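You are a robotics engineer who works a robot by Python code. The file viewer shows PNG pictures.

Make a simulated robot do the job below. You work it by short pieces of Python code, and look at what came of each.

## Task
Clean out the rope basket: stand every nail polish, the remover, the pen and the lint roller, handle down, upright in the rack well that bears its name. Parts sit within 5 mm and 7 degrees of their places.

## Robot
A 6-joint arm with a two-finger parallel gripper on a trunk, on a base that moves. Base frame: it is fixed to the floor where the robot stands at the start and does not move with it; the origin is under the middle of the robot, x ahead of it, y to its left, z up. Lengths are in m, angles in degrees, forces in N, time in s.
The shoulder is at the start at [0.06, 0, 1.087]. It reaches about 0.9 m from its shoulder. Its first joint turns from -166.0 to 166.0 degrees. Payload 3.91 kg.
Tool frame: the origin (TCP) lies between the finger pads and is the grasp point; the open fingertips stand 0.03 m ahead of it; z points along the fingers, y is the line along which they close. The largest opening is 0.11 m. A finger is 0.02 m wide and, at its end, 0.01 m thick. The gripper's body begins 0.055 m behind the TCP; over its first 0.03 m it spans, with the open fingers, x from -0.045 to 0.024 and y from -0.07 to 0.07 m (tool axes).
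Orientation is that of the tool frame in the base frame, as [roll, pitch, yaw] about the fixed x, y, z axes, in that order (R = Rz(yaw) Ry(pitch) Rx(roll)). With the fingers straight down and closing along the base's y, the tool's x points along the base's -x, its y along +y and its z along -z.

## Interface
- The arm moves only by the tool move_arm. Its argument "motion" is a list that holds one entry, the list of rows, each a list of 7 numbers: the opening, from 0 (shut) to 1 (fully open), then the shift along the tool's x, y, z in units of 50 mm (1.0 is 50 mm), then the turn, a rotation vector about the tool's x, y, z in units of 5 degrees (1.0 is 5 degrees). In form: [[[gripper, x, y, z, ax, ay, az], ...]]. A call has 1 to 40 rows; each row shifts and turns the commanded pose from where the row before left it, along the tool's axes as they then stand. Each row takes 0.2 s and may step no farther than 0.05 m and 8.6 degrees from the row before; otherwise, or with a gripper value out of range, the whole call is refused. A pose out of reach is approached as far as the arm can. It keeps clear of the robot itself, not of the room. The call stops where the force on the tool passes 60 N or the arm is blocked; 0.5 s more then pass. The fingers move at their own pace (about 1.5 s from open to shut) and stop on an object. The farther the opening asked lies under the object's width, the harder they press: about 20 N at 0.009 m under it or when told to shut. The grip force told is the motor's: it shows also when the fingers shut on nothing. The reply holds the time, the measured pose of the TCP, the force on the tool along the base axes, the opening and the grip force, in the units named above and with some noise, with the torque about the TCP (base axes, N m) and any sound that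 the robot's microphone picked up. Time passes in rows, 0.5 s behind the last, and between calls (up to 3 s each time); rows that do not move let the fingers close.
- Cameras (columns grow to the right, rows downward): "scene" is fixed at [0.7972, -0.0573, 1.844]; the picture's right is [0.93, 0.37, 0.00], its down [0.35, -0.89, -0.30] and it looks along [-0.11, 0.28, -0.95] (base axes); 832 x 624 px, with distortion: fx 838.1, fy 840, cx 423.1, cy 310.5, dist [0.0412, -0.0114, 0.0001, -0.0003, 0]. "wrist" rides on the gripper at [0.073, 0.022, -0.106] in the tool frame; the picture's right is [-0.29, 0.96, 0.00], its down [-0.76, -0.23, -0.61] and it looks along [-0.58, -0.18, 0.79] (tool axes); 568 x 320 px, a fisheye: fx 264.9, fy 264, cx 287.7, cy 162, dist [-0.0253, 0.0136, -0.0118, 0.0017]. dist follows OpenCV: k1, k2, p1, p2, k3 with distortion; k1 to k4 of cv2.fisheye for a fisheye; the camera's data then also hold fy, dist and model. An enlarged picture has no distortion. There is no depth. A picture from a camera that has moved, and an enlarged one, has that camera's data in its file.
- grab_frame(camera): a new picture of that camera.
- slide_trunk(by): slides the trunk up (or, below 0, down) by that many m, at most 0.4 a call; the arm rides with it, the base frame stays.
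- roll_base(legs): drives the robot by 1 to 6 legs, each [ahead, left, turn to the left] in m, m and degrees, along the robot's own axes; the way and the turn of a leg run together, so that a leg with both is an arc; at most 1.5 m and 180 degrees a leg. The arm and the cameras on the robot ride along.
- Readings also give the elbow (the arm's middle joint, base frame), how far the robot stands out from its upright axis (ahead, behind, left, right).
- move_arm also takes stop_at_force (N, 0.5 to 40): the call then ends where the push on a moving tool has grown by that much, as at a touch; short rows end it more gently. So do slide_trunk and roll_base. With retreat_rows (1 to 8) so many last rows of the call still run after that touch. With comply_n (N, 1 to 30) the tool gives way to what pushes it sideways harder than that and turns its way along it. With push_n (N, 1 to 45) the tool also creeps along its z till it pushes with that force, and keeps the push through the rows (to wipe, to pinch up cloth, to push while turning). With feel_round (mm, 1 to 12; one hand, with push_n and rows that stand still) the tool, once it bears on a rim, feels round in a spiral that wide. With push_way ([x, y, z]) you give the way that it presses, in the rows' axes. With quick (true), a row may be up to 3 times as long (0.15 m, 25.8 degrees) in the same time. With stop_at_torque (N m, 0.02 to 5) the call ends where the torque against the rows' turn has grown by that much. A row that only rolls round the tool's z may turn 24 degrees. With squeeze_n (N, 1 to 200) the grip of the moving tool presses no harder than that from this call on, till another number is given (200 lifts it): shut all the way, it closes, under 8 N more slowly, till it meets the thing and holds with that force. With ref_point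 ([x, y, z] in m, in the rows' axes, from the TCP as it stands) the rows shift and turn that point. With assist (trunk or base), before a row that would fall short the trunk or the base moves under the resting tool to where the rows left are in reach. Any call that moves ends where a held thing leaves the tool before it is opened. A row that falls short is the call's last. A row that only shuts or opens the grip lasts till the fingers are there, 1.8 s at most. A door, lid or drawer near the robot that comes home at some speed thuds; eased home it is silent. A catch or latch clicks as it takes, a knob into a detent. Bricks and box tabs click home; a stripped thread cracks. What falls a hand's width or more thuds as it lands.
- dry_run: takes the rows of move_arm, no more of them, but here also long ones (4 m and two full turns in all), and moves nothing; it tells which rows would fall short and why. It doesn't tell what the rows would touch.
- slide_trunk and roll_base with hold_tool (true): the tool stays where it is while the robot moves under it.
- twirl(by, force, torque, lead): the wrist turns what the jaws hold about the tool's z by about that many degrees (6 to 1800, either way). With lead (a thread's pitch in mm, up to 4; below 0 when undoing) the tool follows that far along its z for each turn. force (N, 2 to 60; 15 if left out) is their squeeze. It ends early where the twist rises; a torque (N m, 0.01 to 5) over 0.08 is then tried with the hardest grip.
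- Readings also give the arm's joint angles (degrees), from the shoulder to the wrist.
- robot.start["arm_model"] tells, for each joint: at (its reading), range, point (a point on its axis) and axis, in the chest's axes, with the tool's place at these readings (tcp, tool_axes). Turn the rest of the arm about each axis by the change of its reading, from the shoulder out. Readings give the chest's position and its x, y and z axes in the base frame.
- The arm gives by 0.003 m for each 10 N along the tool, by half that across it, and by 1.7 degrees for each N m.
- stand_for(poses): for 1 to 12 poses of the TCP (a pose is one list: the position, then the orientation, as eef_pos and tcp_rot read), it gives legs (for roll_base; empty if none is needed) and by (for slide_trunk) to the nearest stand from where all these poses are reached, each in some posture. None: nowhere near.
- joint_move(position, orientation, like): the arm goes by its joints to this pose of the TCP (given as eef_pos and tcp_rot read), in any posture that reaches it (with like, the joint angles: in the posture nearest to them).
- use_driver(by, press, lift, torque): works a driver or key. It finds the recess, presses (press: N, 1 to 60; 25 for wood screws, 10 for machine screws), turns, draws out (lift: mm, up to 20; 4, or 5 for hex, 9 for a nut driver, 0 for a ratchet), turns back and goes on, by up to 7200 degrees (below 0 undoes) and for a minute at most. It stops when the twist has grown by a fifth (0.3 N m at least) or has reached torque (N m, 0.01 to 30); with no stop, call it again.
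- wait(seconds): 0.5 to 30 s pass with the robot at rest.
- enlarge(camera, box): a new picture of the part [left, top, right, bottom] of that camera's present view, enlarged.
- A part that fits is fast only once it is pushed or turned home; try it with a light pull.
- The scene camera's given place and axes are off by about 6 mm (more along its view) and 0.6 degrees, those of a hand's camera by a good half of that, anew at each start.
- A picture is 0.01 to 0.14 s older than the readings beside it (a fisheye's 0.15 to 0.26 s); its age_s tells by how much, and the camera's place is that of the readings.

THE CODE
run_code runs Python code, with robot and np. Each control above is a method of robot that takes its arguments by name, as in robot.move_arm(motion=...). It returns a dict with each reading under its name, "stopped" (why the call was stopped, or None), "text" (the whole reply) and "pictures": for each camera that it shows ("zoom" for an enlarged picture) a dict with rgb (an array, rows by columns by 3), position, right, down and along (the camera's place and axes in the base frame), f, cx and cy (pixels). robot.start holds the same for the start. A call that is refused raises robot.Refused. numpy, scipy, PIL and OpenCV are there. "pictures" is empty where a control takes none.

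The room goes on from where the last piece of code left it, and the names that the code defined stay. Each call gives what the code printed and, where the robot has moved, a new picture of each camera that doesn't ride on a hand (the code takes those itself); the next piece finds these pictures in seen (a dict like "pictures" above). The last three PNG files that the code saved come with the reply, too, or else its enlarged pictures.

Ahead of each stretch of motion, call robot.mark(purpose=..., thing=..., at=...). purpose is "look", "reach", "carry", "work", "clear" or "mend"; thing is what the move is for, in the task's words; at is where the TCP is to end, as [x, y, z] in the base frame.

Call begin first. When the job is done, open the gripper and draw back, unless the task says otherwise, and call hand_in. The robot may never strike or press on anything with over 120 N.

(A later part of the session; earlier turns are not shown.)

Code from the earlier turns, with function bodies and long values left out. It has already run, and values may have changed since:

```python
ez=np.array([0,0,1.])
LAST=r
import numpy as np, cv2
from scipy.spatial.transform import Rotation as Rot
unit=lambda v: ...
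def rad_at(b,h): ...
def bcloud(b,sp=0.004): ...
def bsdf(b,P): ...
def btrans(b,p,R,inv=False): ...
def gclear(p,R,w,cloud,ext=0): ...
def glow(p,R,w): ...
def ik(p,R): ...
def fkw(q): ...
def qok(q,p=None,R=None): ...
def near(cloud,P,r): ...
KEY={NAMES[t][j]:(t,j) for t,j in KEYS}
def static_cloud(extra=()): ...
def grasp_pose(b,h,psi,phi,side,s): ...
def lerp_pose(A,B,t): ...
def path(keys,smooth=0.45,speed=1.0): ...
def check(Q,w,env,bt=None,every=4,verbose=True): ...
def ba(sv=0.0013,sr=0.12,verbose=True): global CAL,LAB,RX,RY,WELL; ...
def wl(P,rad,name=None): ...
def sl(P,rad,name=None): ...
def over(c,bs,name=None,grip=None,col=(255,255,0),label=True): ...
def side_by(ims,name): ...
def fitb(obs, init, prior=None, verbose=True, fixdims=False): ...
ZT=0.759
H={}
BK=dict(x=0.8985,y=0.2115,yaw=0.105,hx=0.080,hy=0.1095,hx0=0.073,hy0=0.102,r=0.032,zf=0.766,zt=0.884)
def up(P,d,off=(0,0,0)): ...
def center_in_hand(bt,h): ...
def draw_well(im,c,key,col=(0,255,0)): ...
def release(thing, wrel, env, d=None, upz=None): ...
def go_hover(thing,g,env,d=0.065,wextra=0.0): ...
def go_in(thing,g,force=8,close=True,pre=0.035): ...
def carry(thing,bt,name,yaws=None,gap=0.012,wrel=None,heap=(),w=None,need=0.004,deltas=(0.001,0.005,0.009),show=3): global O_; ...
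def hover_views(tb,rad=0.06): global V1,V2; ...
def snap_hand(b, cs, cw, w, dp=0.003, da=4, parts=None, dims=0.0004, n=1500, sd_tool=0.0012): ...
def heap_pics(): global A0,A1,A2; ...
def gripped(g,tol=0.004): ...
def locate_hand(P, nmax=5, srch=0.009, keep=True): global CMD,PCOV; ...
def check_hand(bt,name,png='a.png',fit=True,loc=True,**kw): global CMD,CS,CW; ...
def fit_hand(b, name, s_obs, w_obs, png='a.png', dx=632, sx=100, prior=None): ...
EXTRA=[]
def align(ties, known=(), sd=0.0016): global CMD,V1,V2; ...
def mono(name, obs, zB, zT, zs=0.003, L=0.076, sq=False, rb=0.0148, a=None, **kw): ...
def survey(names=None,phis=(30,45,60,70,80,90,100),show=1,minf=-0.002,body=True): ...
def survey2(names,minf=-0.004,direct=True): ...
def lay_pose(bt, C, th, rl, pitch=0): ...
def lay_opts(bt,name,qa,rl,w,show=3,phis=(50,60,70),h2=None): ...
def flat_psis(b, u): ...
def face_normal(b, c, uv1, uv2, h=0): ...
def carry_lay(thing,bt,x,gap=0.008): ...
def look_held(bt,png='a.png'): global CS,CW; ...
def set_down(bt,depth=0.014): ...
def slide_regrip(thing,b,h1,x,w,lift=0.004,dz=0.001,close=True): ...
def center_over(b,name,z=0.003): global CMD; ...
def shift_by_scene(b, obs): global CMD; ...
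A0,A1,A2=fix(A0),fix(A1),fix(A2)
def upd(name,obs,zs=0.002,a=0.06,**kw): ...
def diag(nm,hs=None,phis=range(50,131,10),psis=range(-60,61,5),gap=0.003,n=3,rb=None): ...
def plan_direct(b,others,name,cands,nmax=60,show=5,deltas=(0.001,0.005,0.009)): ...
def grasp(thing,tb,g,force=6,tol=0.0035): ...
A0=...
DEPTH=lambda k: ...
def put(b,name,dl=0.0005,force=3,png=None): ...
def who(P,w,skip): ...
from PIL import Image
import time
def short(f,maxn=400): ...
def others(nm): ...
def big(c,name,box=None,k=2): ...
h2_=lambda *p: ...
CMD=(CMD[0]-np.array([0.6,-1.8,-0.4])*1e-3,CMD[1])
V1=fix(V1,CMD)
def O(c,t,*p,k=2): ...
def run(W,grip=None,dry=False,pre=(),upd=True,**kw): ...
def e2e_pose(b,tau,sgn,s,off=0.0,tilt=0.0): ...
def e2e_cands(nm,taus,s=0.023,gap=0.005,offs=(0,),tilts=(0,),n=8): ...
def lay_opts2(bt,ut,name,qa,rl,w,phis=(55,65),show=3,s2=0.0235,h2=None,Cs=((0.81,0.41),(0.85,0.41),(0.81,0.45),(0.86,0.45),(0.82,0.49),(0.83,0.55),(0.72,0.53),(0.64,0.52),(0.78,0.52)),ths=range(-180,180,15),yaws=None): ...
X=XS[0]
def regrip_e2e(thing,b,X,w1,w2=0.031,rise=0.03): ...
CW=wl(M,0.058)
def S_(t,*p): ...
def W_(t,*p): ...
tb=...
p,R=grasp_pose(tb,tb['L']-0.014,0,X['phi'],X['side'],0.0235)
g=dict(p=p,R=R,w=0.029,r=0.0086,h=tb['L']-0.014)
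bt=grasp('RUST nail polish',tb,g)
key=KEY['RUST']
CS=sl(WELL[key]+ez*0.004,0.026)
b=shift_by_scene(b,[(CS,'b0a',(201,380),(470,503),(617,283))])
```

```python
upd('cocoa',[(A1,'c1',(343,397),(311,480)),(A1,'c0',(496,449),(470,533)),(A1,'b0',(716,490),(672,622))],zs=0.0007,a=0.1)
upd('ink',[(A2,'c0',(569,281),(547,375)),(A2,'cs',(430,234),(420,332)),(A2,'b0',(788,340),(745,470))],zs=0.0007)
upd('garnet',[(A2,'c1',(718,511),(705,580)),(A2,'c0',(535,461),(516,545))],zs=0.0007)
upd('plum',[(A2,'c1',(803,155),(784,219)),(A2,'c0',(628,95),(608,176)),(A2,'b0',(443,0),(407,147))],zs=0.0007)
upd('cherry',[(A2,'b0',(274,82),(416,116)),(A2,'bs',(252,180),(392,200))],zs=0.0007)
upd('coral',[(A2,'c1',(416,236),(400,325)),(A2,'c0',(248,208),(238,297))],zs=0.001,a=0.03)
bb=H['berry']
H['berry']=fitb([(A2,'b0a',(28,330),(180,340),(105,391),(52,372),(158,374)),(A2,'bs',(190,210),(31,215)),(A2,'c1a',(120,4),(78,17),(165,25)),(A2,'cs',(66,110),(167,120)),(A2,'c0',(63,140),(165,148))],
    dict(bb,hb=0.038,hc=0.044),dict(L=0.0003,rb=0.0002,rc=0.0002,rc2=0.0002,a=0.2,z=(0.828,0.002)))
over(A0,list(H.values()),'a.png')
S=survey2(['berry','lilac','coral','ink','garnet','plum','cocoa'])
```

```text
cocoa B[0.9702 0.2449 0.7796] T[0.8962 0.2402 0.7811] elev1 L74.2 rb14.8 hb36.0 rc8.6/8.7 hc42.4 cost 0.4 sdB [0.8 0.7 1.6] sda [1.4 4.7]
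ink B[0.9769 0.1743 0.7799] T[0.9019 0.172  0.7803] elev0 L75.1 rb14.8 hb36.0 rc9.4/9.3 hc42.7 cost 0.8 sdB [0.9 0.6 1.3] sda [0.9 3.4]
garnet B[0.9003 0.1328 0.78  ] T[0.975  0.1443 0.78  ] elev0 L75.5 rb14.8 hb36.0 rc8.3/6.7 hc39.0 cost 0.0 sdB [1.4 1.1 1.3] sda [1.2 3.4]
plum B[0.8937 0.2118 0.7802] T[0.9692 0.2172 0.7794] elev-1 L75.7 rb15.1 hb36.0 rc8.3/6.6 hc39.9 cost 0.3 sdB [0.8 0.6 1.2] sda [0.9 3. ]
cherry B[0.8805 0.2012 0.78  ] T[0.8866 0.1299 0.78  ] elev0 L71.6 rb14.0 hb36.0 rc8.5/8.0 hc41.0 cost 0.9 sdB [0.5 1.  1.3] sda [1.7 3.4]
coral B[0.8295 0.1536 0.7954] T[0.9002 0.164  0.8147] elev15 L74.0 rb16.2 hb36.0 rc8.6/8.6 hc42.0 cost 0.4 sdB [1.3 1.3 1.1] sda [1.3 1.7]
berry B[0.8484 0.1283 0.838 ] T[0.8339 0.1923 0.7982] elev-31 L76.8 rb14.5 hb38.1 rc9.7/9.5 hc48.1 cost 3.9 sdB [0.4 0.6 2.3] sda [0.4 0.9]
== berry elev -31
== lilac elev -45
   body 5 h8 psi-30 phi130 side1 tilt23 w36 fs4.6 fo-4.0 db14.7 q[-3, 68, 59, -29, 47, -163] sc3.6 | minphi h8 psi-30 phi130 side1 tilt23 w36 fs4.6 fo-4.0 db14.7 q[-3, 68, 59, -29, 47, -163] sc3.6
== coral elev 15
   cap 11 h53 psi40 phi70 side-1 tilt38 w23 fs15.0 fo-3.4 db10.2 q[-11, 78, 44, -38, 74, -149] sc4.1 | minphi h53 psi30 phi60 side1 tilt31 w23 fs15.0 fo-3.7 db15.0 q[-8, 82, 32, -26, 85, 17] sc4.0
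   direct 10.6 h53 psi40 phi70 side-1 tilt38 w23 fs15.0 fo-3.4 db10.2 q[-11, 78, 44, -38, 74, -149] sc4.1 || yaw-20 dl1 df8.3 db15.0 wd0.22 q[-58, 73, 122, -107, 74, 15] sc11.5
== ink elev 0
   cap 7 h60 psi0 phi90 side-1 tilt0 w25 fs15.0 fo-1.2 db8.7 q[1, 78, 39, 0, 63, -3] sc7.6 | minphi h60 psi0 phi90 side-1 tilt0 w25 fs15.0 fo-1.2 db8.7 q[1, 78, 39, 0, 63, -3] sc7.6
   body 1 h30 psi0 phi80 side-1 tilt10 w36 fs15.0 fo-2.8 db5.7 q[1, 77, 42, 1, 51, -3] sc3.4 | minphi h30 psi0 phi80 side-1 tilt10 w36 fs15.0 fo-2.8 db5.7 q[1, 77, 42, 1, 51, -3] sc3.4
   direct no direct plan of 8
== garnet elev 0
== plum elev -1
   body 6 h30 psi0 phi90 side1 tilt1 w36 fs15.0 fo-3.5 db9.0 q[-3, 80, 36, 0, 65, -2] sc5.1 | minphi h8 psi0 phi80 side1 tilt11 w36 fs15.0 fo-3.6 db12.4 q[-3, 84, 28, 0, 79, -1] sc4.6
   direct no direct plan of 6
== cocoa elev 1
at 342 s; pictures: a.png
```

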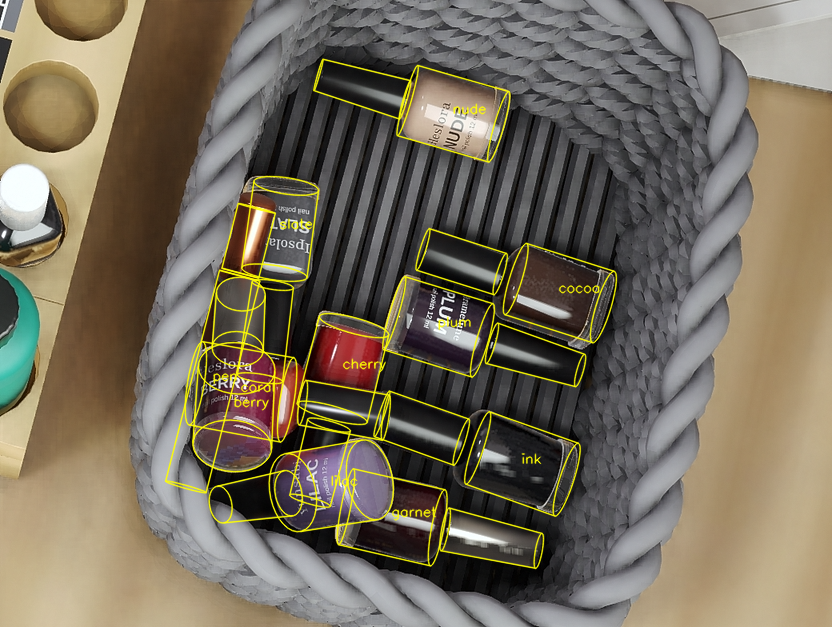

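```python
print(short(gclear)); print(short(bcloud))
from scipy.optimize import differential_evolution
def gpose2(b,h,psi,phi,side,s,dl=0,dy=0):
    p,R=grasp_pose(b,h,psi,phi,side,s)
    if dl:
        M=b['B']+b['a']*h; n=unit(np.cross(R[:,1],b['a'])); Q=Rot.from_rotvec(n*np.radians(dl)).as_matrix()
        R=Q@R; p=M+Q@(p-M)
    return p+R[:,1]*dy,R
def optg(nm,hr,psr,phr,side,s=0.024,dlmax=8,seed=0,maxiter=35,own=0.001,phiw=0.0,verbose=True,cap=0.005):
    b=H[nm]; C=b['B']+b['a']*b['L']/2
    oc=near(np.vstack([bcloud(v) for k,v in H.items() if k!=nm]+[np.array([[5.,5,5]])]).astype('f4'),C,0.1) ; bc=bcloud(b).astype('f4')
    if len(oc)==0: oc=np.array([[5.,5,5]],'f4')
    st=near(static_cloud(),C+ez*0.07,0.2); st=st[st[:,2]>BK['zf']+0.003]
    def ev(x):
        h,psi,phi,dl,dy,w=x; p,R=gpose2(b,h,psi,phi,side,s,dl,dy)
        q=ik(p,R)
        if q is None or not qok(q,p,R): return None
        z=R[:,2]
        fo=min(min(gclear(p-z*d,R,w,oc)) for d in(0,0.012))
        c=np.array([gclear(p-z*d,R,w,st) for d in(0,0.02,0.05)]).min(0)
        ow=min(gclear(p-z*d,R,w,bc)[0] for d in(0,0.008))
        fl=glow(p,R,w)[0]-BK['zf']
        return p,R,q,fo,c[0],c[1],ow,fl
    def cost(x):
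        e=ev(x)
        if e is None: return 50
        p,R,q,fo,fs,db,ow,fl=e
        m=np.array([min(fo,cap),min(fs,cap),min(db-0.002,cap),min(ow+0.001-own+0.0,cap),min(fl+0.001,cap)])*1e3
        return -(m.min()+0.1*m.sum())+abs(x[3])*0.04+phiw*x[2]
    rr=b['rb'] if hr[1]<0.036 else max(b['rc'],b['rc2'])
    r=differential_evolution(cost,[hr,psr,phr,(-dlmax-1e-6,dlmax+1e-6),(-0.005,0.005),(2*rr,2*rr+0.014)],maxiter=maxiter,popsize=8,seed=seed,tol=0.01,polish=False)
    e=ev(r.x)
    if e is None: print(nm,'none'); return None
    p,R,q,fo,fs,db,ow,fl=e; h,psi,phi,dl,dy,w=r.x
    g=dict(p=p,R=R,q=q,h=h,psi=psi,phi=phi,side=side,s=s,w=w,r=rad_at(b,h),tilt=np.degrees(np.arccos(-R[2,2])),fs=fs,fo=fo,db=db,sc=-r.fun,dl=dl,dy=dy,ow=ow,fl=fl)
    if verbose: print(nm,'h%.0f psi%.0f phi%.0f side%d dl%.0f dy%.1f w%.1f | oth %.1f wall %.1f body %.1f own %.1f floor %.1f'%(h*1e3,psi,phi,side,dl,dy*1e3,w*1e3,fo*1e3,fs*1e3,db*1e3,ow*1e3,fl*1e3),np.round(q),who((p,R),w,nm)[0])
    return g
t=time.time()
for side in (1,-1):
    optg('coral',(0.048,0.072),(-50,55),(45,110),side)
    optg('lilac',(0.002,0.025),(-60,60),(90,165),side)
    optg('berry',(0.002,0.03),(-60,20),(80,165),side)
    optg('ink',(0.052,0.072),(-35,35),(55,105),side)
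print(time.time()-t)
```

```text
.astype + NULL|self 'f4' () - R .astype + NULL|self 'f4' () @ =>Q; Q None None 2 [] 0.045 < Q None None 2 [] -0.28 ext - > & np .abs Q None None 1 [] () 0.085 < & Q None None 0 [] -0.062 > & Q None None 0 [] 0.115 < & =>k; [] =>Q; gboxes + NULL () unpack2 =>c, h; np .abs Q None None 0 [] () 0.025 < np .abs Q None None 1 [] () w 2 / 0.03 + < & Q None None 2 [] -0.065 > & =>kf; boxdist + NULL [] c None 4 BINARY_SLICE h None 4 BINARY_SLICE () .min + NULL|self () =>df; boxdist + NULL None None 2 [] -0.035 < [] c 4 None BINARY_SLICE h 4 None BINARY_SLICE () .min + NULL|self () =>db; min + NULL float + NULL df () 0.015 () min + NULL float + NULL db () 0.015 () RET
perp + NULL b 'a' [] () unpack2 =>n, m; =>out; np .r_ np .linspace 0 b 'hb' [] int + NULL b 'hb' [] sp / () 2 + () np .linspace b 'hc' [] b 'L' [] int + NULL b 'L' [] b 'hc' [] - sp / () 2 + () [] =>hs; hs FOR =>h, h; rad_at + NULL () =>h; 0 b 'rb' [] 0.6 * 0 b 'rb' [] 0.2 * b 'hb' [] b 'rb' [] 0.7 * b 'L' [] b 'rc2' [] 0.4 * + =>rings; rings FOR unpack2 =>h, r; np .linspace 0 2 np .pi * max + NULL 4 int + NULL 2 np .pi * r * sp / () () False ('endpoint',) () =>th; out .append + NULL|self b 'B' [] 'a' [] * + r np .cos th () None None None [] n * np .sin th () None None None [] m * + * + () np .vstack out () RET =>h;
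coral h70 psi3 phi55 side1 dl-0 dy-1.2 w29.4 | oth -3.2 wall 15.0 body 8.9 own 5.1 floor 38.3 [ -0.  90.  10.  -5. 100.  -7.] {'lilac': -3.2}
lilac h2 psi-60 phi149 side1 dl0 dy-4.9 w43.6 | oth 0.1 wall 8.7 body 8.1 own 2.1 floor 26.1 [  -8.   87.   22.  -33.   90. -143.] {'ink': 3.9, 'coral': 0.1}
berry h3 psi-35 phi112 side1 dl-1 dy-1.3 w30.2 | oth 8.1 wall -0.9 body 9.7 own -0.7 floor 51.3 [  1.  87.  17. -12. 107. -89.] {}
ink h61 psi-22 phi83 side1 dl0 dy0.1 w20.6 | oth 0.9 wall 15.0 body 9.8 own 0.9 floor 1.1 [  -7.   76.   49.  -28.   53. -160.] {'lilac': 6.0, 'garnet': 1.0, 'plum': 0.9, 'coral': 0.9}
coral h52 psi43 phi78 side-1 dl-0 dy-0.5 w17.2 | oth -0.6 wall 15.0 body 6.5 own -0.3 floor 25.6 [ -13.   75.   53.  -47.   66. -139.] {'lilac': -0.6, 'cherry': -0.4}
lilac h2 psi-60 phi153 side-1 dl-8 dy2.5 w41.7 | oth 0.3 wall 6.9 body 9.1 own 2.6 floor 31.4 [ -6.  85.  23. -27.  89.  39.] {'coral': 0.3}
berry h2 psi-36 phi108 side-1 dl1 dy2.8 w33.2 | oth 5.3 wall -0.7 body 14.2 own -0.7 floor 49.3 [ -0.  89.  14. -15. 109.  91.] {'lilac': 5.3}
ink h66 psi-6 phi99 side-1 dl0 dy1.0 w23.2 | oth 1.2 wall 15.0 body 8.3 own 1.2 floor 5.2 [-2. 85. 26. -7. 79.  2.] {'lilac': 1.2, 'garnet': 1.2, 'plum': 2.5, 'cherry': 3.9, 'coral': 1.8}
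32.136892557144165
at 342 s; pictures: none, as the robot has not moved
```

```python
H['lilac']=fitb([(A2,'b0a',(425,425),(367,322),(385,487),(412,365)),(A2,'bs',(240,349),(300,338),(260,503),(330,490)),(A2,'cs',(80,416),(170,395),(150,483),(190,480))],dict(H['lilac'],B=np.array([.9018,.1392,.8205]),a=unit(np.array([-.69,-.33,-.64]))),dict(L=0.001,rb=0.0003,a=0.03,z=(0.809,0.001)))
G=[]
for sd in (0,1):
    G.append(optg('lilac',(0.0,0.010),(-100,-35),(125,170),-1,seed=sd,maxiter=45))
g=max(G,key=lambda g:g['sc'])
tb=H['lilac']
bt=center_in_hand(btrans(tb,g['p'],g['R'],inv=True),g['h'])
XS=lay_opts(bt,'LILAC',g['q'],0.0153,0.042,phis=(45,55,65))
```

```text
lilac B[0.9024 0.1391 0.8207] T[0.8538 0.1159 0.7741] elev-41 L71.2 rb14.8 hb35.8 rc8.6/6.9 hc38.0 cost 3.9 sdB [0.6 0.6 1.7] sda [0.6 2.1]
lilac h0 psi-70 phi145 side-1 dl-8 dy2.2 w43.5 | oth 3.9 wall 10.0 body 5.9 own 3.9 floor 28.2 [ -9.  86.  25. -37.  88.  50.] {'ink': 7.9, 'coral': 3.9}
lilac h0 psi-69 phi145 side-1 dl-8 dy2.3 w43.5 | oth 3.8 wall 9.9 body 6.3 own 3.8 floor 28.2 [ -9.  86.  25. -37.  87.  49.] {'ink': 7.7, 'coral': 3.8}
lay 8.7 (0.76, 0.57) 135 [-21. 100.  11.  49.  96.  59.] phi2 65 [-52.  78.  46. -28.  62. 111.] yaw0 dl1 df10.4 db15.0 wd0.27 q[-52, 61, 119, -128, 65, 0] sc12.5
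lay 8.7 (0.72, 0.53) -30 [-61.  77.  68. -68.  62. -41.] phi2 45 [ -22.   92.   24.   34.   95. -134.] yaw-45 dl1 df7.9 db15.0 wd0.42 q[-52, 54, 96, -59, 55, -37] sc12.5
lay 8.5 (0.78, 0.52) -30 [-54.  79.  62. -70.  60. -46.] phi2 65 [ -24.   89.   22.   20.   85. -131.] yaw-30 dl1 df9.9 db15.0 wd0.37 q[-59, 62, 102, -84, 66, -18] sc12.5
at 342 s; pictures: none, as the robot has not moved
```

```python
g=optg('lilac',(0.004,0.008),(-100,-35),(125,170),-1,dlmax=4,maxiter=45)
release('RUST nail polish',0.027,static_cloud())
go_hover('LILAC nail polish',g,static_cloud(list(H.values())),d=0.05)
hover_views(dict(tb,B=tb['B']-tb['a']*0.025),0.05)
over(V1,[H[k] for k in('lilac','coral','ink','garnet','berry')],'b.png',grip=(g['p'],g['R'],g['w']),label=False)
big(V1,'c.png')
```

```text
lilac h4 psi-67 phi145 side-1 dl-3 dy4.9 w43.5 | oth 1.7 wall 10.2 body 4.5 own 1.7 floor 22.9 [ -9.  88.  22. -38.  91.  44.] {'ink': 4.1, 'garnet': 4.8, 'coral': 1.7}
draw back (0.0, 0.045) [ 4.5  4.5  5.3 11.6 15. ]
t 343.6 stop: None | p [0.6981, 0.4082, 0.9385] F [0.5, -0.9, 1.1] w 0.0272 gf 0.1 q [-48, 52, 112, -119, 64, -15] cz 1.0876
    dev mm [-0.8 -0.8 -1.5] deg [-0.04  0.09 -0.06]
rows 24 clear finger 15.0@0.00 body 4.5@1.00 held 15.0@0.00 arm 76.9@1.00 badq 0
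dry 24 every row is in reach
t 349.0 stop: None | p [0.9158, 0.1894, 0.8694] F [0.6, 0.0, 0.0] w 0.0443 gf 0.1 q [-12, 88, 15, -37, 98, 42] cz 1.0874
    dev mm [ 1.4  0.4 -0.6] deg [ 0.07 -0.01 -0.13]
at 349 s; pictures: scene, a.png, b.png, c.png
```

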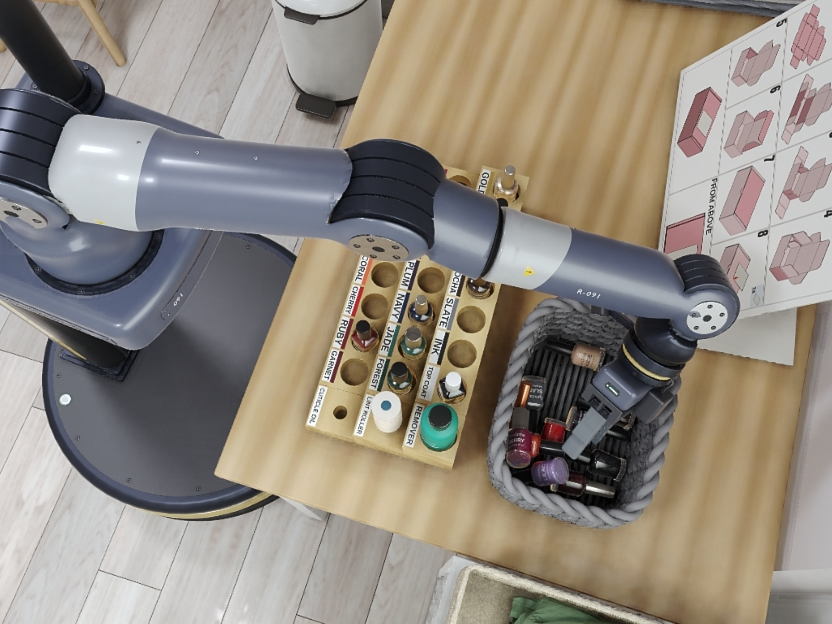

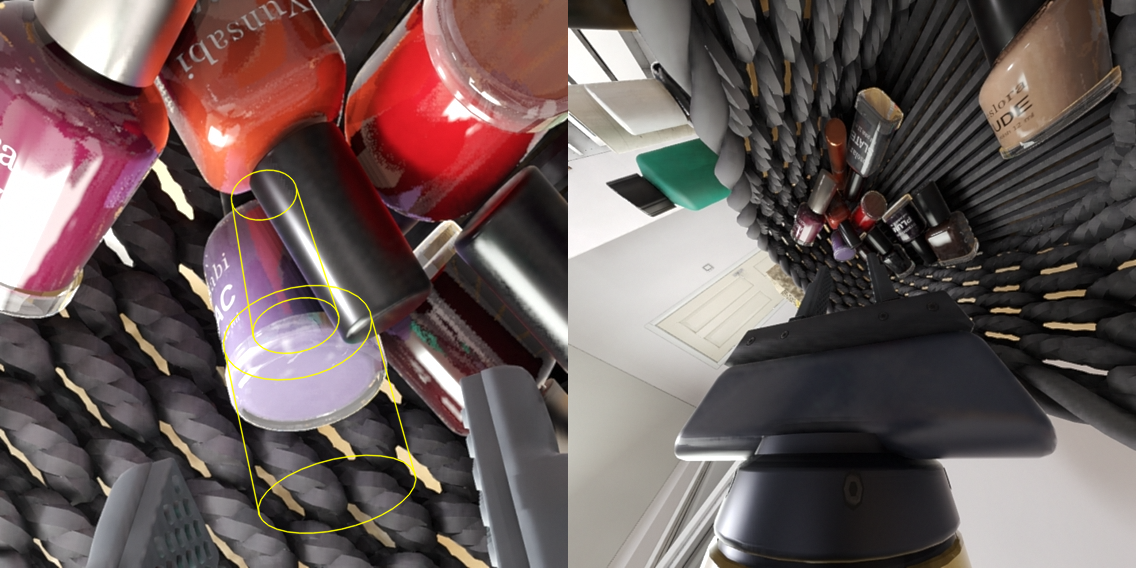

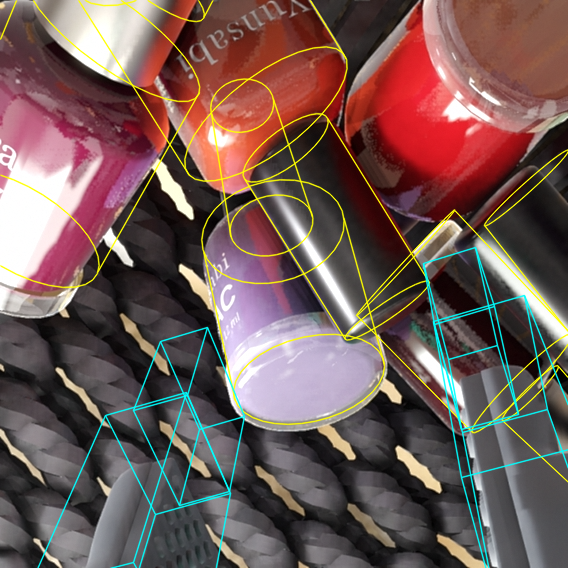

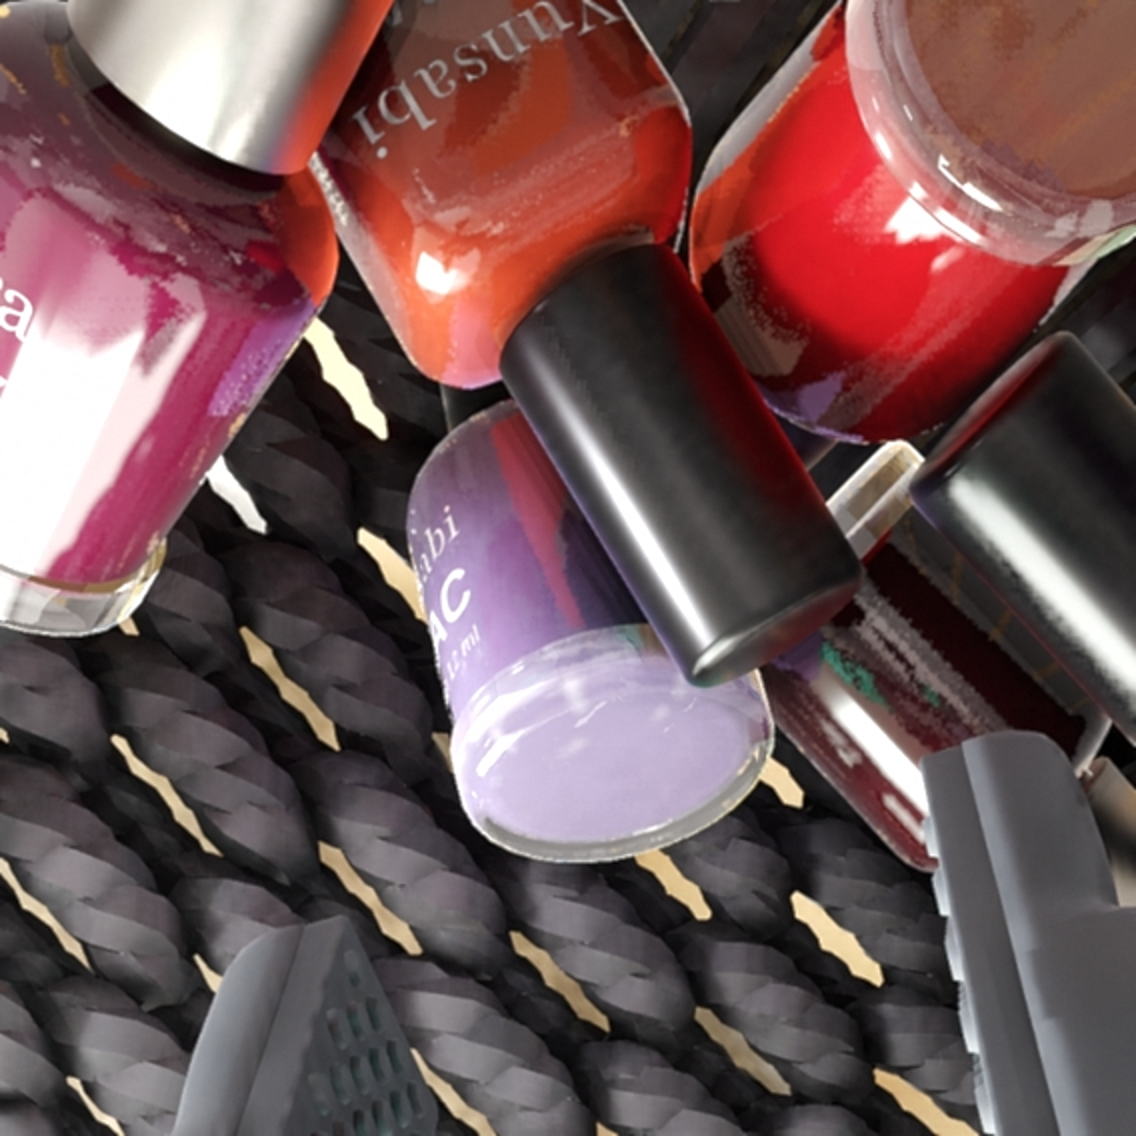

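```python
H['coral']['sq']=True
H['lilac']=fitb([(A2,'b0a',(425,425),(367,322),(385,487),(412,365)),(A2,'bs',(240,349),(300,338),(260,503),(330,490)),(A2,'cs',(80,416),(170,395),(150,483),(190,480)),
    O(V1,'b0a',(462,800),(560,860),(700,830),(773,725)),O(V1,'bs',(412,560),(440,670))],H['lilac'],dict(L=0.001,rb=0.0004,a=0.06))
H['berry']=fitb([(A2,'b0a',(28,330),(180,340),(105,391),(52,372),(158,374)),(A2,'bs',(190,210),(31,215)),(A2,'c1a',(120,4),(78,17),(165,25)),(A2,'cs',(66,110),(167,120)),
    O(V1,'b0a',(60,635),(150,590)),O(V1,'bs',(290,350),(200,490)),O(V1,'c0a',(300,172),(180,150),(80,50)),O(V1,'cs',(350,80))],dict(H['berry'],hc=0.044),dict(L=0.001,rb=0.0003,a=0.2))
tb=H['lilac']
g=optg('lilac',(0.004,0.007),(-80,-55),(135,155),-1,dlmax=4,maxiter=30)
pc,Rc=gpose2(tb,g['h'],g['psi'],g['phi'],-1,g['s'],g['dl'],0)
print('closed',who((pc,Rc),0.030,'lilac'))
for psi in (-67,-75,-85):
  for h in (0.002,0.004):
    pc,Rc=gpose2(tb,h,psi,145,-1,0.024,0,0); print(psi,h,who((pc,Rc),0.030,'lilac'),who((pc,Rc),0.038,'lilac'))
```

```text
lilac B[0.9028 0.139  0.8213] T[0.8538 0.1158 0.7751] elev-40 L71.2 rb14.9 hb35.8 rc8.7/6.8 hc38.1 cost 8.5 sdB [0.4 0.5 0.5] sda [0.6 1.2]
berry B[0.8485 0.1273 0.8447] T[0.8338 0.1904 0.8035] elev-32 L76.8 rb14.6 hb38.1 rc9.5/9.9 hc40.1 cost 8.6 sdB [0.3 0.5 1. ] sda [0.4 1.3]
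lilac h4 psi-67 phi145 side-1 dl-3 dy5.0 w43.7 | oth 1.7 wall 10.1 body 3.7 own 1.6 floor 23.3 [ -9.  89.  21. -38.  91.  44.] {'ink': 4.4, 'garnet': 4.9, 'coral': 1.7}
closed ({'garnet': 7.0, 'coral': -3.0}, array([11.4,  7.3]))
-67 0.002 ({'garnet': 7.3, 'coral': -2.2}, array([12.4,  4.3])) ({'garnet': 6.0, 'coral': -1.1}, array([10.1,  4.3]))
-67 0.004 ({'garnet': 6.2, 'coral': -2.8}, array([11.7,  3.9])) ({'garnet': 4.4, 'coral': -2.2}, array([9.3, 3.9]))
-75 0.002 ({'garnet': 5.9, 'coral': -0.3}, array([14.1, -3. ])) ({'garnet': 4.2, 'coral': 1.3}, array([12.7, -3. ]))
-75 0.004 ({'garnet': 4.7, 'coral': -1.3}, array([13.6, -2.7])) ({'garnet': 3.0, 'coral': 0.2}, array([12.5, -2.7]))
-85 0.002 ({'garnet': 4.5, 'coral': 2.2}, array([15. , -8.8])) ({'garnet': 2.3, 'coral': 4.3}, array([15. , -8.8]))
-85 0.004 ({'garnet': 3.4, 'coral': 1.3}, array([15. , -8.3])) ({'garnet': 1.4, 'coral': 3.3}, array([15. , -8.3]))
at 349 s; pictures: none, as the robot has not moved
```

```python
best=[]
for psi in (-62,-66,-70,-74):
  for phi in (140,145,150,155):
    for dx in (0.003,0.0045):
      for dy,w in ((0.002,0.039),(0.0035,0.042)):
        pc,Rc=gpose2(tb,0.004,psi,phi,-1,0.024,0,0); pc=pc-Rc[:,0]*dx
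        q=ik(pc,Rc)
        if q is None or not qok(q,pc,Rc): continue
        d1,c1=who((pc,Rc),0.030,'lilac'); po=pc+Rc[:,1]*dy
        d2,c2=who((po,Rc),w,'xx'); d3,c3=who((po-Rc[:,2]*0.02,Rc),w,'xx')
        best.append((round(min(min(d1.values())+1.0,min(d2.values()),min(d3.values(),default=9),c1[1]-2,c2[1]-2,c3[1]-2),1),psi,phi,dx,dy,w,d1,d2,c1[1],c2[1],c3[1]))
best.sort(key=lambda x:-x[0])
for x in best[:6]: print(x)
```

```text
(0.8, -62, 145, 0.0045, 0.0035, 0.042, {'garnet': 6.6, 'coral': -0.2}, {'lilac': 2.7, 'ink': 7.6, 'garnet': 4.8, 'coral': 2.0}, np.float64(6.9), np.float64(5.1), np.float64(3.5))
(0.7, -62, 145, 0.0045, 0.002, 0.039, {'garnet': 6.6, 'coral': -0.2}, {'lilac': 2.7, 'garnet': 5.0, 'coral': 0.7}, np.float64(6.9), np.float64(6.0), np.float64(4.4))
(0.2, -62, 140, 0.0045, 0.0035, 0.042, {'garnet': 7.6, 'coral': -0.8}, {'lilac': 2.7, 'ink': 7.7, 'garnet': 6.0, 'coral': 1.6}, np.float64(11.1), np.float64(9.3), np.float64(8.0))
(0.1, -62, 140, 0.0045, 0.002, 0.039, {'garnet': 7.6, 'coral': -0.8}, {'lilac': 2.7, 'garnet': 6.1, 'coral': 0.1}, np.float64(11.1), np.float64(10.6), np.float64(9.5))
(-0.7, -62, 145, 0.003, 0.0035, 0.042, {'garnet': 6.6, 'coral': -1.7}, {'lilac': 2.7, 'ink': 7.2, 'garnet': 5.1, 'coral': 0.8}, np.float64(8.1), np.float64(6.3), np.float64(4.9))
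(-0.8, -62, 145, 0.003, 0.002, 0.039, {'garnet': 6.6, 'coral': -1.7}, {'lilac': 2.7, 'garnet': 5.5, 'coral': -0.8}, np.float64(8.1), np.float64(7.0), np.float64(5.6))
at 349 s; pictures: none, as the robot has not moved
```

```python
pc,Rc=gpose2(tb,0.0045,-63,143,-1,0.024,0,0); pc=pc-Rc[:,0]*0.004
g=dict(p=pc+Rc[:,1]*0.003,R=Rc,w=0.0415,r=0.0153,h=0.004)
print(who((g['p'],Rc),g['w'],'xx'), np.round((g['p']-CMD[0])@Rc*1e3,1))
ok=go_in('LILAC nail polish',g,force=5,close=False)
sh=(g['p']-CMD[0])@Rc[:,2]; print('short',sh*1e3)
if sh<0.003:
    P=(CMD[0]-Rc[:,1]*0.003,CMD[1])
    run([P,P,P],0.0,upd=False)
    bt=center_in_hand(btrans(tb,*CMD,inv=True),0.004)
    b=look_held(bt)
else:
    CS=sl(tb['B'],0.05); CW=wl(tb['B'],0.05); side_by([over(CS,[tb],label=False,grip=(CMD[0],CMD[1],LAST['width']))[:,100:732],over(CW,[tb],label=False)],'a.png')
```

```text
({'lilac': 3.0, 'garnet': 4.6, 'coral': 1.3}, array([7.4, 8.9])) [-0.4 -1.9 49.8]
t 351.6 stop: None | p [0.9089, 0.1546, 0.8361] F [4.0, 1.3, 1.6] w 0.0412 gf 0.4 q [-10, 88, 23, -40, 89, 40] cz 1.0874
    dev mm [1.3 0.1 1.3] deg [-0.22 -0.27 -0.07]
short 0.0
t 352.3 stop: None | p [0.9074, 0.1533, 0.8384] F [3.0, -0.8, 2.3] w 0.0299 gf 20.4 q [-9, 86, 25, -40, 88, 40] cz 1.0874
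    mean force: [2.21, 0.14, 2.01]
    dev mm [0.4 0.2 1.1] deg [ 0.14 -0.13  0.38]
at 353 s; pictures: scene, a.png
```

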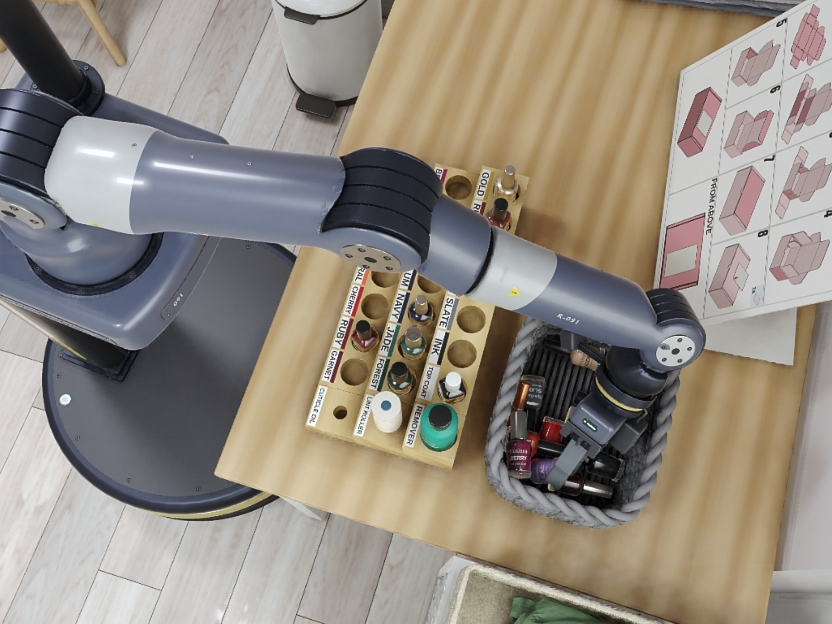

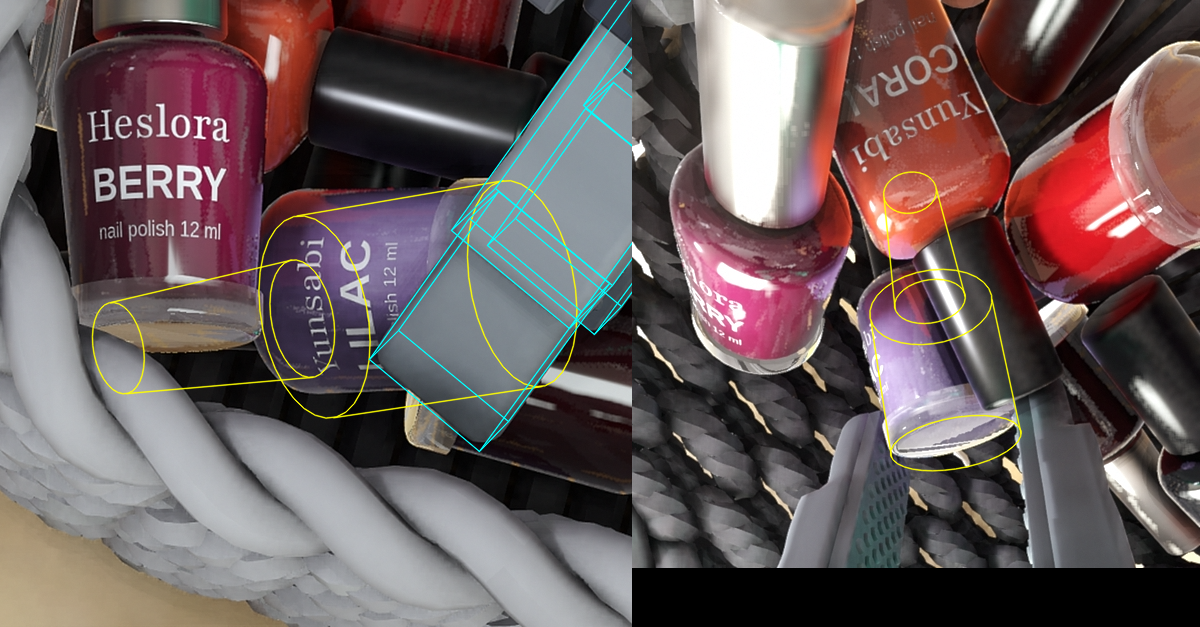

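```python
b=fitb([S_('bs',(300,190),(420,190),(320,394),(400,388)),S_('b0a',(470,179)),W_('b0a',(893,440),(930,457),(985,448),(1015,425)),W_('bs',(858,315),(880,400))],b,dict(plane=(CMD[0],CMD[1][:,1],0.004),B=0.004,a=0.08,L=0.0005,rb=0.0003))
bt=btrans(b,*CMD,inv=True); bt['hg']=0.004
side_by([over(CS,[b],label=False)[:,100:732],over(CW,[b],label=False)],'a.png')
print(np.round(bt['B']*1e3,1),np.round(bt['a'],2))
XS=lay_opts(bt,'LILAC',ik(*CMD),0.0153,0.042,phis=(45,55,65),show=6)
```

```text
lilac B[0.9005 0.1393 0.8205] T[0.848  0.1192 0.7769] elev-38 L71.2 rb14.8 hb35.8 rc8.7/6.8 hc38.1 cost 10.0 sdB [0.5 0.6 0.5] sda [1.5 1.2]
[ 3.6 -0.  21.2] [ 0.66 -0.01  0.75]
lay 8.9 (0.72, 0.53) -30 [-59.  75.  69. -63.  57. -45.] phi2 45 [ -22.   92.   24.   34.   95. -134.] yaw-45 dl1 df7.9 db15.0 wd0.42 q[-52, 54, 96, -59, 55, -37] sc12.5
lay 8.9 (0.76, 0.57) 135 [-22.  95.  19.  44.  89.  57.] phi2 65 [-52.  78.  46. -28.  62. 111.] yaw0 dl1 df10.4 db15.0 wd0.27 q[-52, 61, 119, -128, 65, 0] sc12.5
lay 8.7 (0.78, 0.52) -30 [-53.  77.  62. -64.  56. -51.] phi2 65 [ -24.   89.   22.   20.   85. -131.] yaw-30 dl1 df9.9 db15.0 wd0.37 q[-59, 62, 102, -84, 66, -18] sc12.5
lay 8.7 (0.76, 0.57) -45 [-57.  87.  37. -49.  76. -56.] phi2 65 [ -27.   83.   35.   25.   72. -118.] yaw-45 dl1 df5.7 db15.0 wd0.43 q[-58, 64, 92, -68, 72, -25] sc12.2
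lay 8.6 (0.76, 0.57) -45 [-57.  87.  37. -49.  76. -56.] phi2 55 [ -24.   87.   28.   33.   80. -121.] yaw-45 dl1 df6.9 db15.0 wd0.42 q[-55, 59, 94, -64, 64, -30] sc12.5
lay 8.6 (0.72, 0.53) -15 [-58.  72.  80. -80.  47. -38.] phi2 55 [ -27.   92.   18.   23.   97. -141.] yaw-45 dl1 df6.9 db15.0 wd0.42 q[-55, 59, 94, -64, 64, -30] sc12.5
at 353 s; pictures: a.png
```

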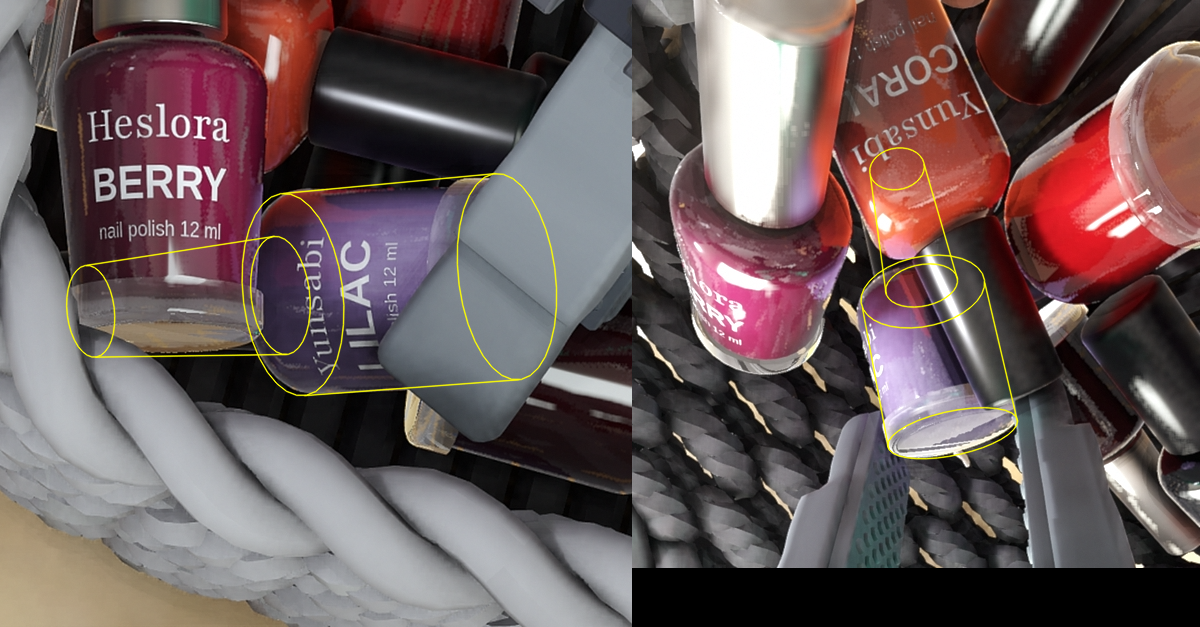

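```python
X=XS[1]; env=static_cloud(EXTRA)
def carry_lay2(thing,bt,X,L1,L2,gap=0.008,go=True):
    env=static_cloud(EXTRA); w=LAST['width']+0.001
    Pp=up(X['P1'],gap+0.012)
    best=None
    for hv in (0.0,0.03,0.06):
      for mode in ('j','l'):
        Pu=up(Pp,0.04); Pm=lerp_pose(L2,Pu,0.5)
        if mode=='j':
            qa,qb=ik(*L2),ik(*Pu); Pm=(Pm[0],fkw((qa+qb)/2)[1])
        Pm=(np.r_[Pm[0][:2],max(L2[0][2],Pu[0][2])+hv],Pm[1])
        if ik(*Pm) is None: continue
        try: W,Q=path([CMD,L1+('l',),L2+('l',),Pm+(mode,),Pu+(mode,),Pp+('l',)],smooth=0.35)
        except Exception as e: continue
        wr,bad=check(Q[int(len(Q)*0.15):],w,env,bt,8,verbose=False)
        sc=min(min(wr),0.012)*1e3-bad*5-len(W)*0.25
        if best is None or sc>best[0]: best=(sc,W,Q,hv,mode)
    sc,W,Q,hv,mode=best
    print('rows',len(W),hv,mode,end=' '); wr,bad=check(Q,w,env,bt)
    if go and min(wr)>-0.001 and run(W,dry=True):
        robot.mark(purpose='carry',thing=thing,at=X['P1'][0].tolist())
        run(W+[up(Pp,-d) for d in (0.006,0.01,0.012,0.012)])
        return True
    return False
L1=(CMD[0]+np.array([0.02,0.007,0.025]),CMD[1]); L2=(L1[0]+np.array([-0.002,0.025,0.095]),CMD[1])
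print(ik(*L1),ik(*L2)); print(gclear(*L1,0.031,env))
carry_lay2('LILAC nail polish',bt,X,L1,L2,go=False)
```

```text
[ -9.6481  90.675   11.9881 -39.6241  95.7706  34.7944] [-11.7297  82.1419  13.2955 -39.7883 102.6448  31.7235]
(0.014179668389260769, -0.002345781773328781)
rows 16 0.06 j clear finger 8.9@0.00 body 0.1@0.05 held 7.9@0.00 arm 47.1@0.00 badq 0
at 353 s; pictures: none, as the robot has not moved
```

```python
H['berry']=fitb([S_('b0a',(80,320),(262,322),(170,352)),S_('bs',(62,130),(263,130),(70,250),(261,250)),S_('c0',(95,25),(227,30)),W_('b0a',(760,375),(700,345),(820,345)),W_('c0a',(765,228),(706,185),(826,195)),W_('cs',(698,50),(850,50))],
   dict(H['berry'],B=np.array([.847,.122,.81]),a=unit(np.array([-.2,.9,.2])),hc=0.042),dict(L=0.0005,rb=0.0003,a=0.4))
H.pop('lilac')
oc=np.vstack([bcloud(v) for v in H.values()]).astype('f4'); stn=near(env,CMD[0]+ez*0.06,0.3); stn=stn[stn[:,2]>0.77]
oc=near(oc,b['B'],0.09); cb=bcloud(H['berry'])
def evalexit(x):
    Q=Rot.from_rotvec(np.radians(x[3:6])).as_matrix(); L1=(CMD[0]+x[:3],Q@CMD[1])
    q=ik(*L1)
    if q is None or not qok(q,*L1) or q[2]<12: return None
    cs_=[]
    for t in (0.15,0.3,0.5,0.75,1):
        P=lerp_pose(CMD,L1,t); bb=btrans(bt,*P)
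        cs_.append([min(gclear(*P,0.031,stn))-0.003,bsdf(bb,near(stn,bb['B'],0.1)).min(initial=0.02),bsdf(bb,oc).min()+0.002,min(gclear(*P,0.031,oc))+0.002])
    return L1,np.array(cs_)
def cost(x):
    e=evalexit(x)
    if e is None: return 50
    c=np.minimum(e[1],0.006)*1e3
    return -(c.min()+c.mean())+np.linalg.norm(x[3:6])*0.02
rr=differential_evolution(cost,[(0,0.04),(-0.01,0.04),(0.04,0.05),(-20,20),(-20,20),(-25,25)],maxiter=20,popsize=7,seed=0,polish=False)
L1,c=evalexit(rr.x); print(np.round(rr.x,3)); print(np.round(c*1e3,1)); print(np.round(btrans(bt,*L1)['B'],3),np.round(btrans(bt,*L1)['a'],2),np.round(ik(*L1)))
```

```text
berry B[0.8564 0.1124 0.8284] T[0.83   0.1844 0.8241] elev-3 L76.8 rb14.4 hb38.1 rc9.8/9.7 hc43.1 cost 5.4 sdB [0.3 0.4 0.4] sda [0.7 0.8]
[  0.034   0.003   0.047   8.171 -10.239   9.572]
[[ 6.2 11.3  6.   7. ]
 [ 6.2 12.   7.3 13.2]
 [ 6.  11.6  7.8 17. ]
 [ 6.4 11.8 11.1 17. ]
 [ 6.6 12.5 13.4 17. ]]
[0.94  0.144 0.865] [-0.57 -0.29 -0.77] [ -8.  76.  36. -37.  72.  37.]
at 353 s; pictures: none, as the robot has not moved
```

```python
L2=(L1[0]+np.array([-0.012,0.025,0.09]),L1[1])
if carry_lay2('LILAC nail polish',bt,X,L1,L2):
    b=look_held(bt); heap_pics()
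```

```text
rows 17 0.0 l clear finger 8.5@0.03 body 8.5@0.09 held 7.9@0.00 arm 47.1@0.00 badq 0
dry 17 every row is in reach
t 356.9 stop: None | p [0.7865, 0.5417, 0.7953] F [-0.6, 0.1, -0.4] w 0.0299 gf 20.6 q [-22, 93, 22, 44, 89, 57] cz 1.0874
    dev mm [-0.4 -1.5  1.5] deg [-0.14 -0.01  0.05]
at 357 s; pictures: scene, a.png, b.png, c.png
```

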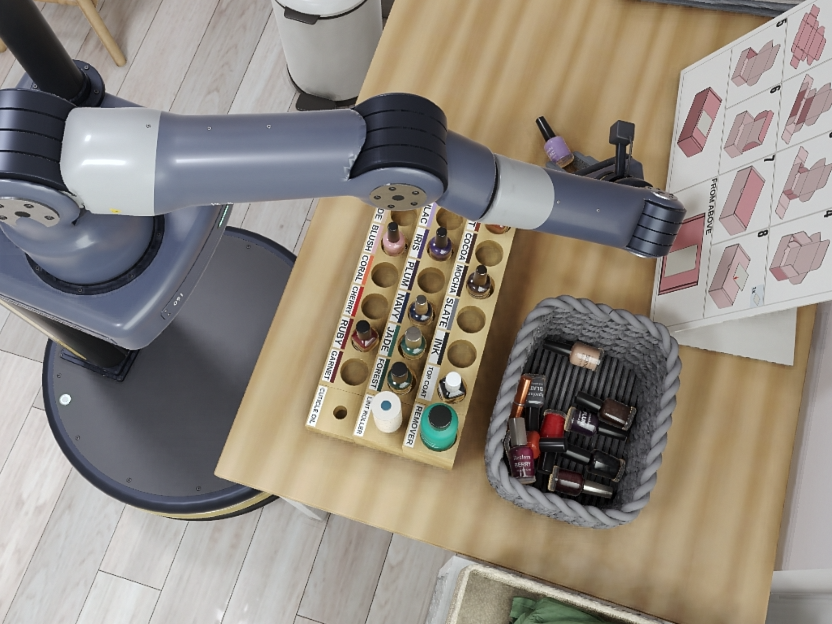

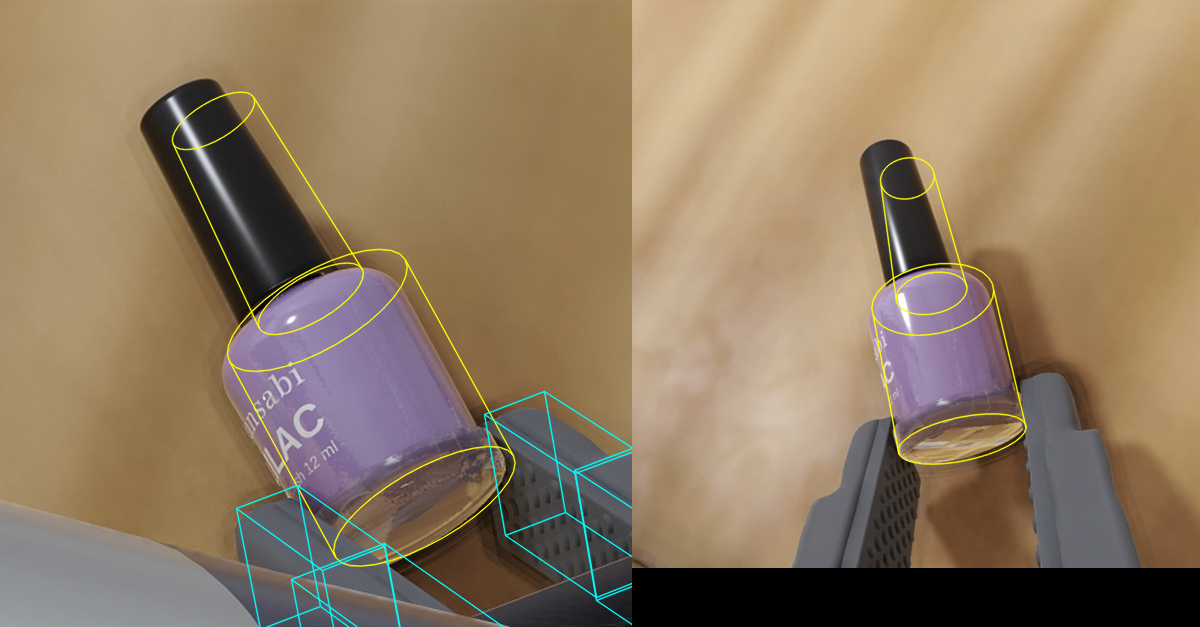

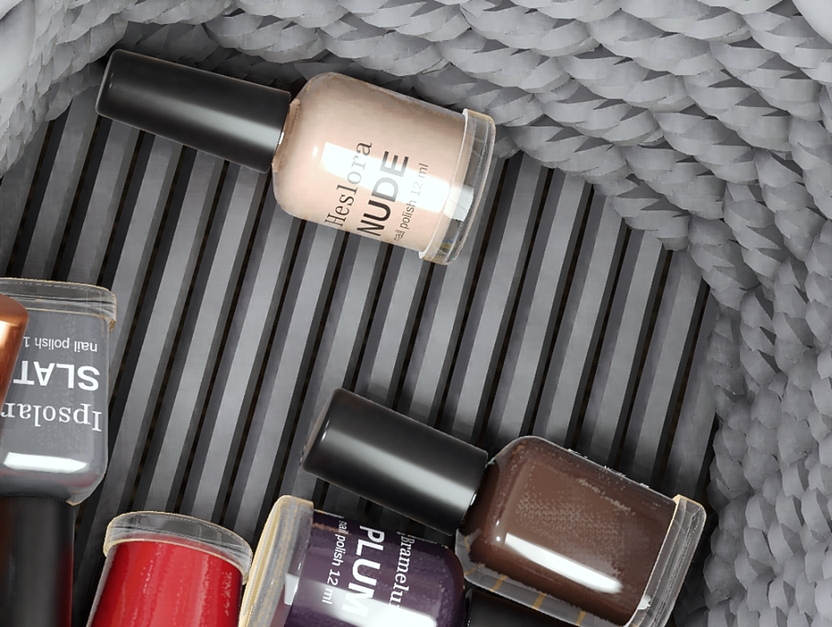

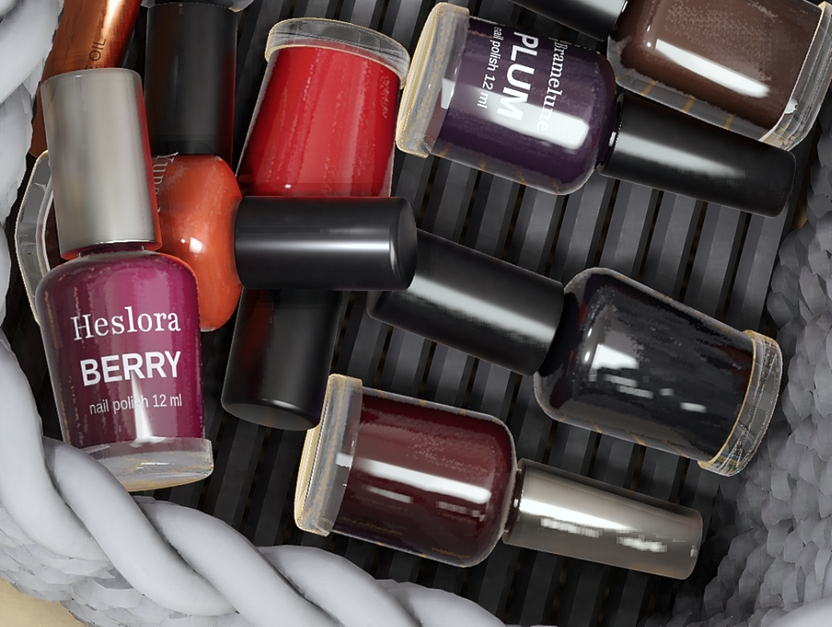

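```python
b=fitb([S_('c1',(141,125),(220,87)),S_('cs',(180,205),(238,312),(270,168),(325,255)),S_('bs',(228,398),(280,485),(420,318),(465,410)),S_('b0a',(508,470),(450,535)),
        W_('c1',(861,162),(911,154)),W_('cs',(884,270),(945,258)),W_('bs',(872,345),(1003,335)),W_('b0a',(898,455),(1024,430),(960,462))],b,dict(B=0.004,a=0.15,L=0.004,rb=0.001))
side_by([over(CS,[b],label=False)[:,100:732],over(CW,[b],label=False)],'a.png')
bt=btrans(b,*CMD,inv=True); print(np.round(bt['B']*1e3,1),np.round(bt['a'],2),(b['B'][2]-ZT)*1e3)
```

```text
lilac B[0.7732 0.5539 0.7808] T[0.7174 0.6053 0.7841] elev3 L75.9 rb15.0 hb35.8 rc7.9/6.4 hc37.9 cost 8.1 sdB [0.3 0.4 0.8] sda [0.4 1. ]
[ 1.5 -0.8 23.1] [ 0.69 -0.05  0.72] 21.766278849053133
at 357 s; pictures: a.png
```

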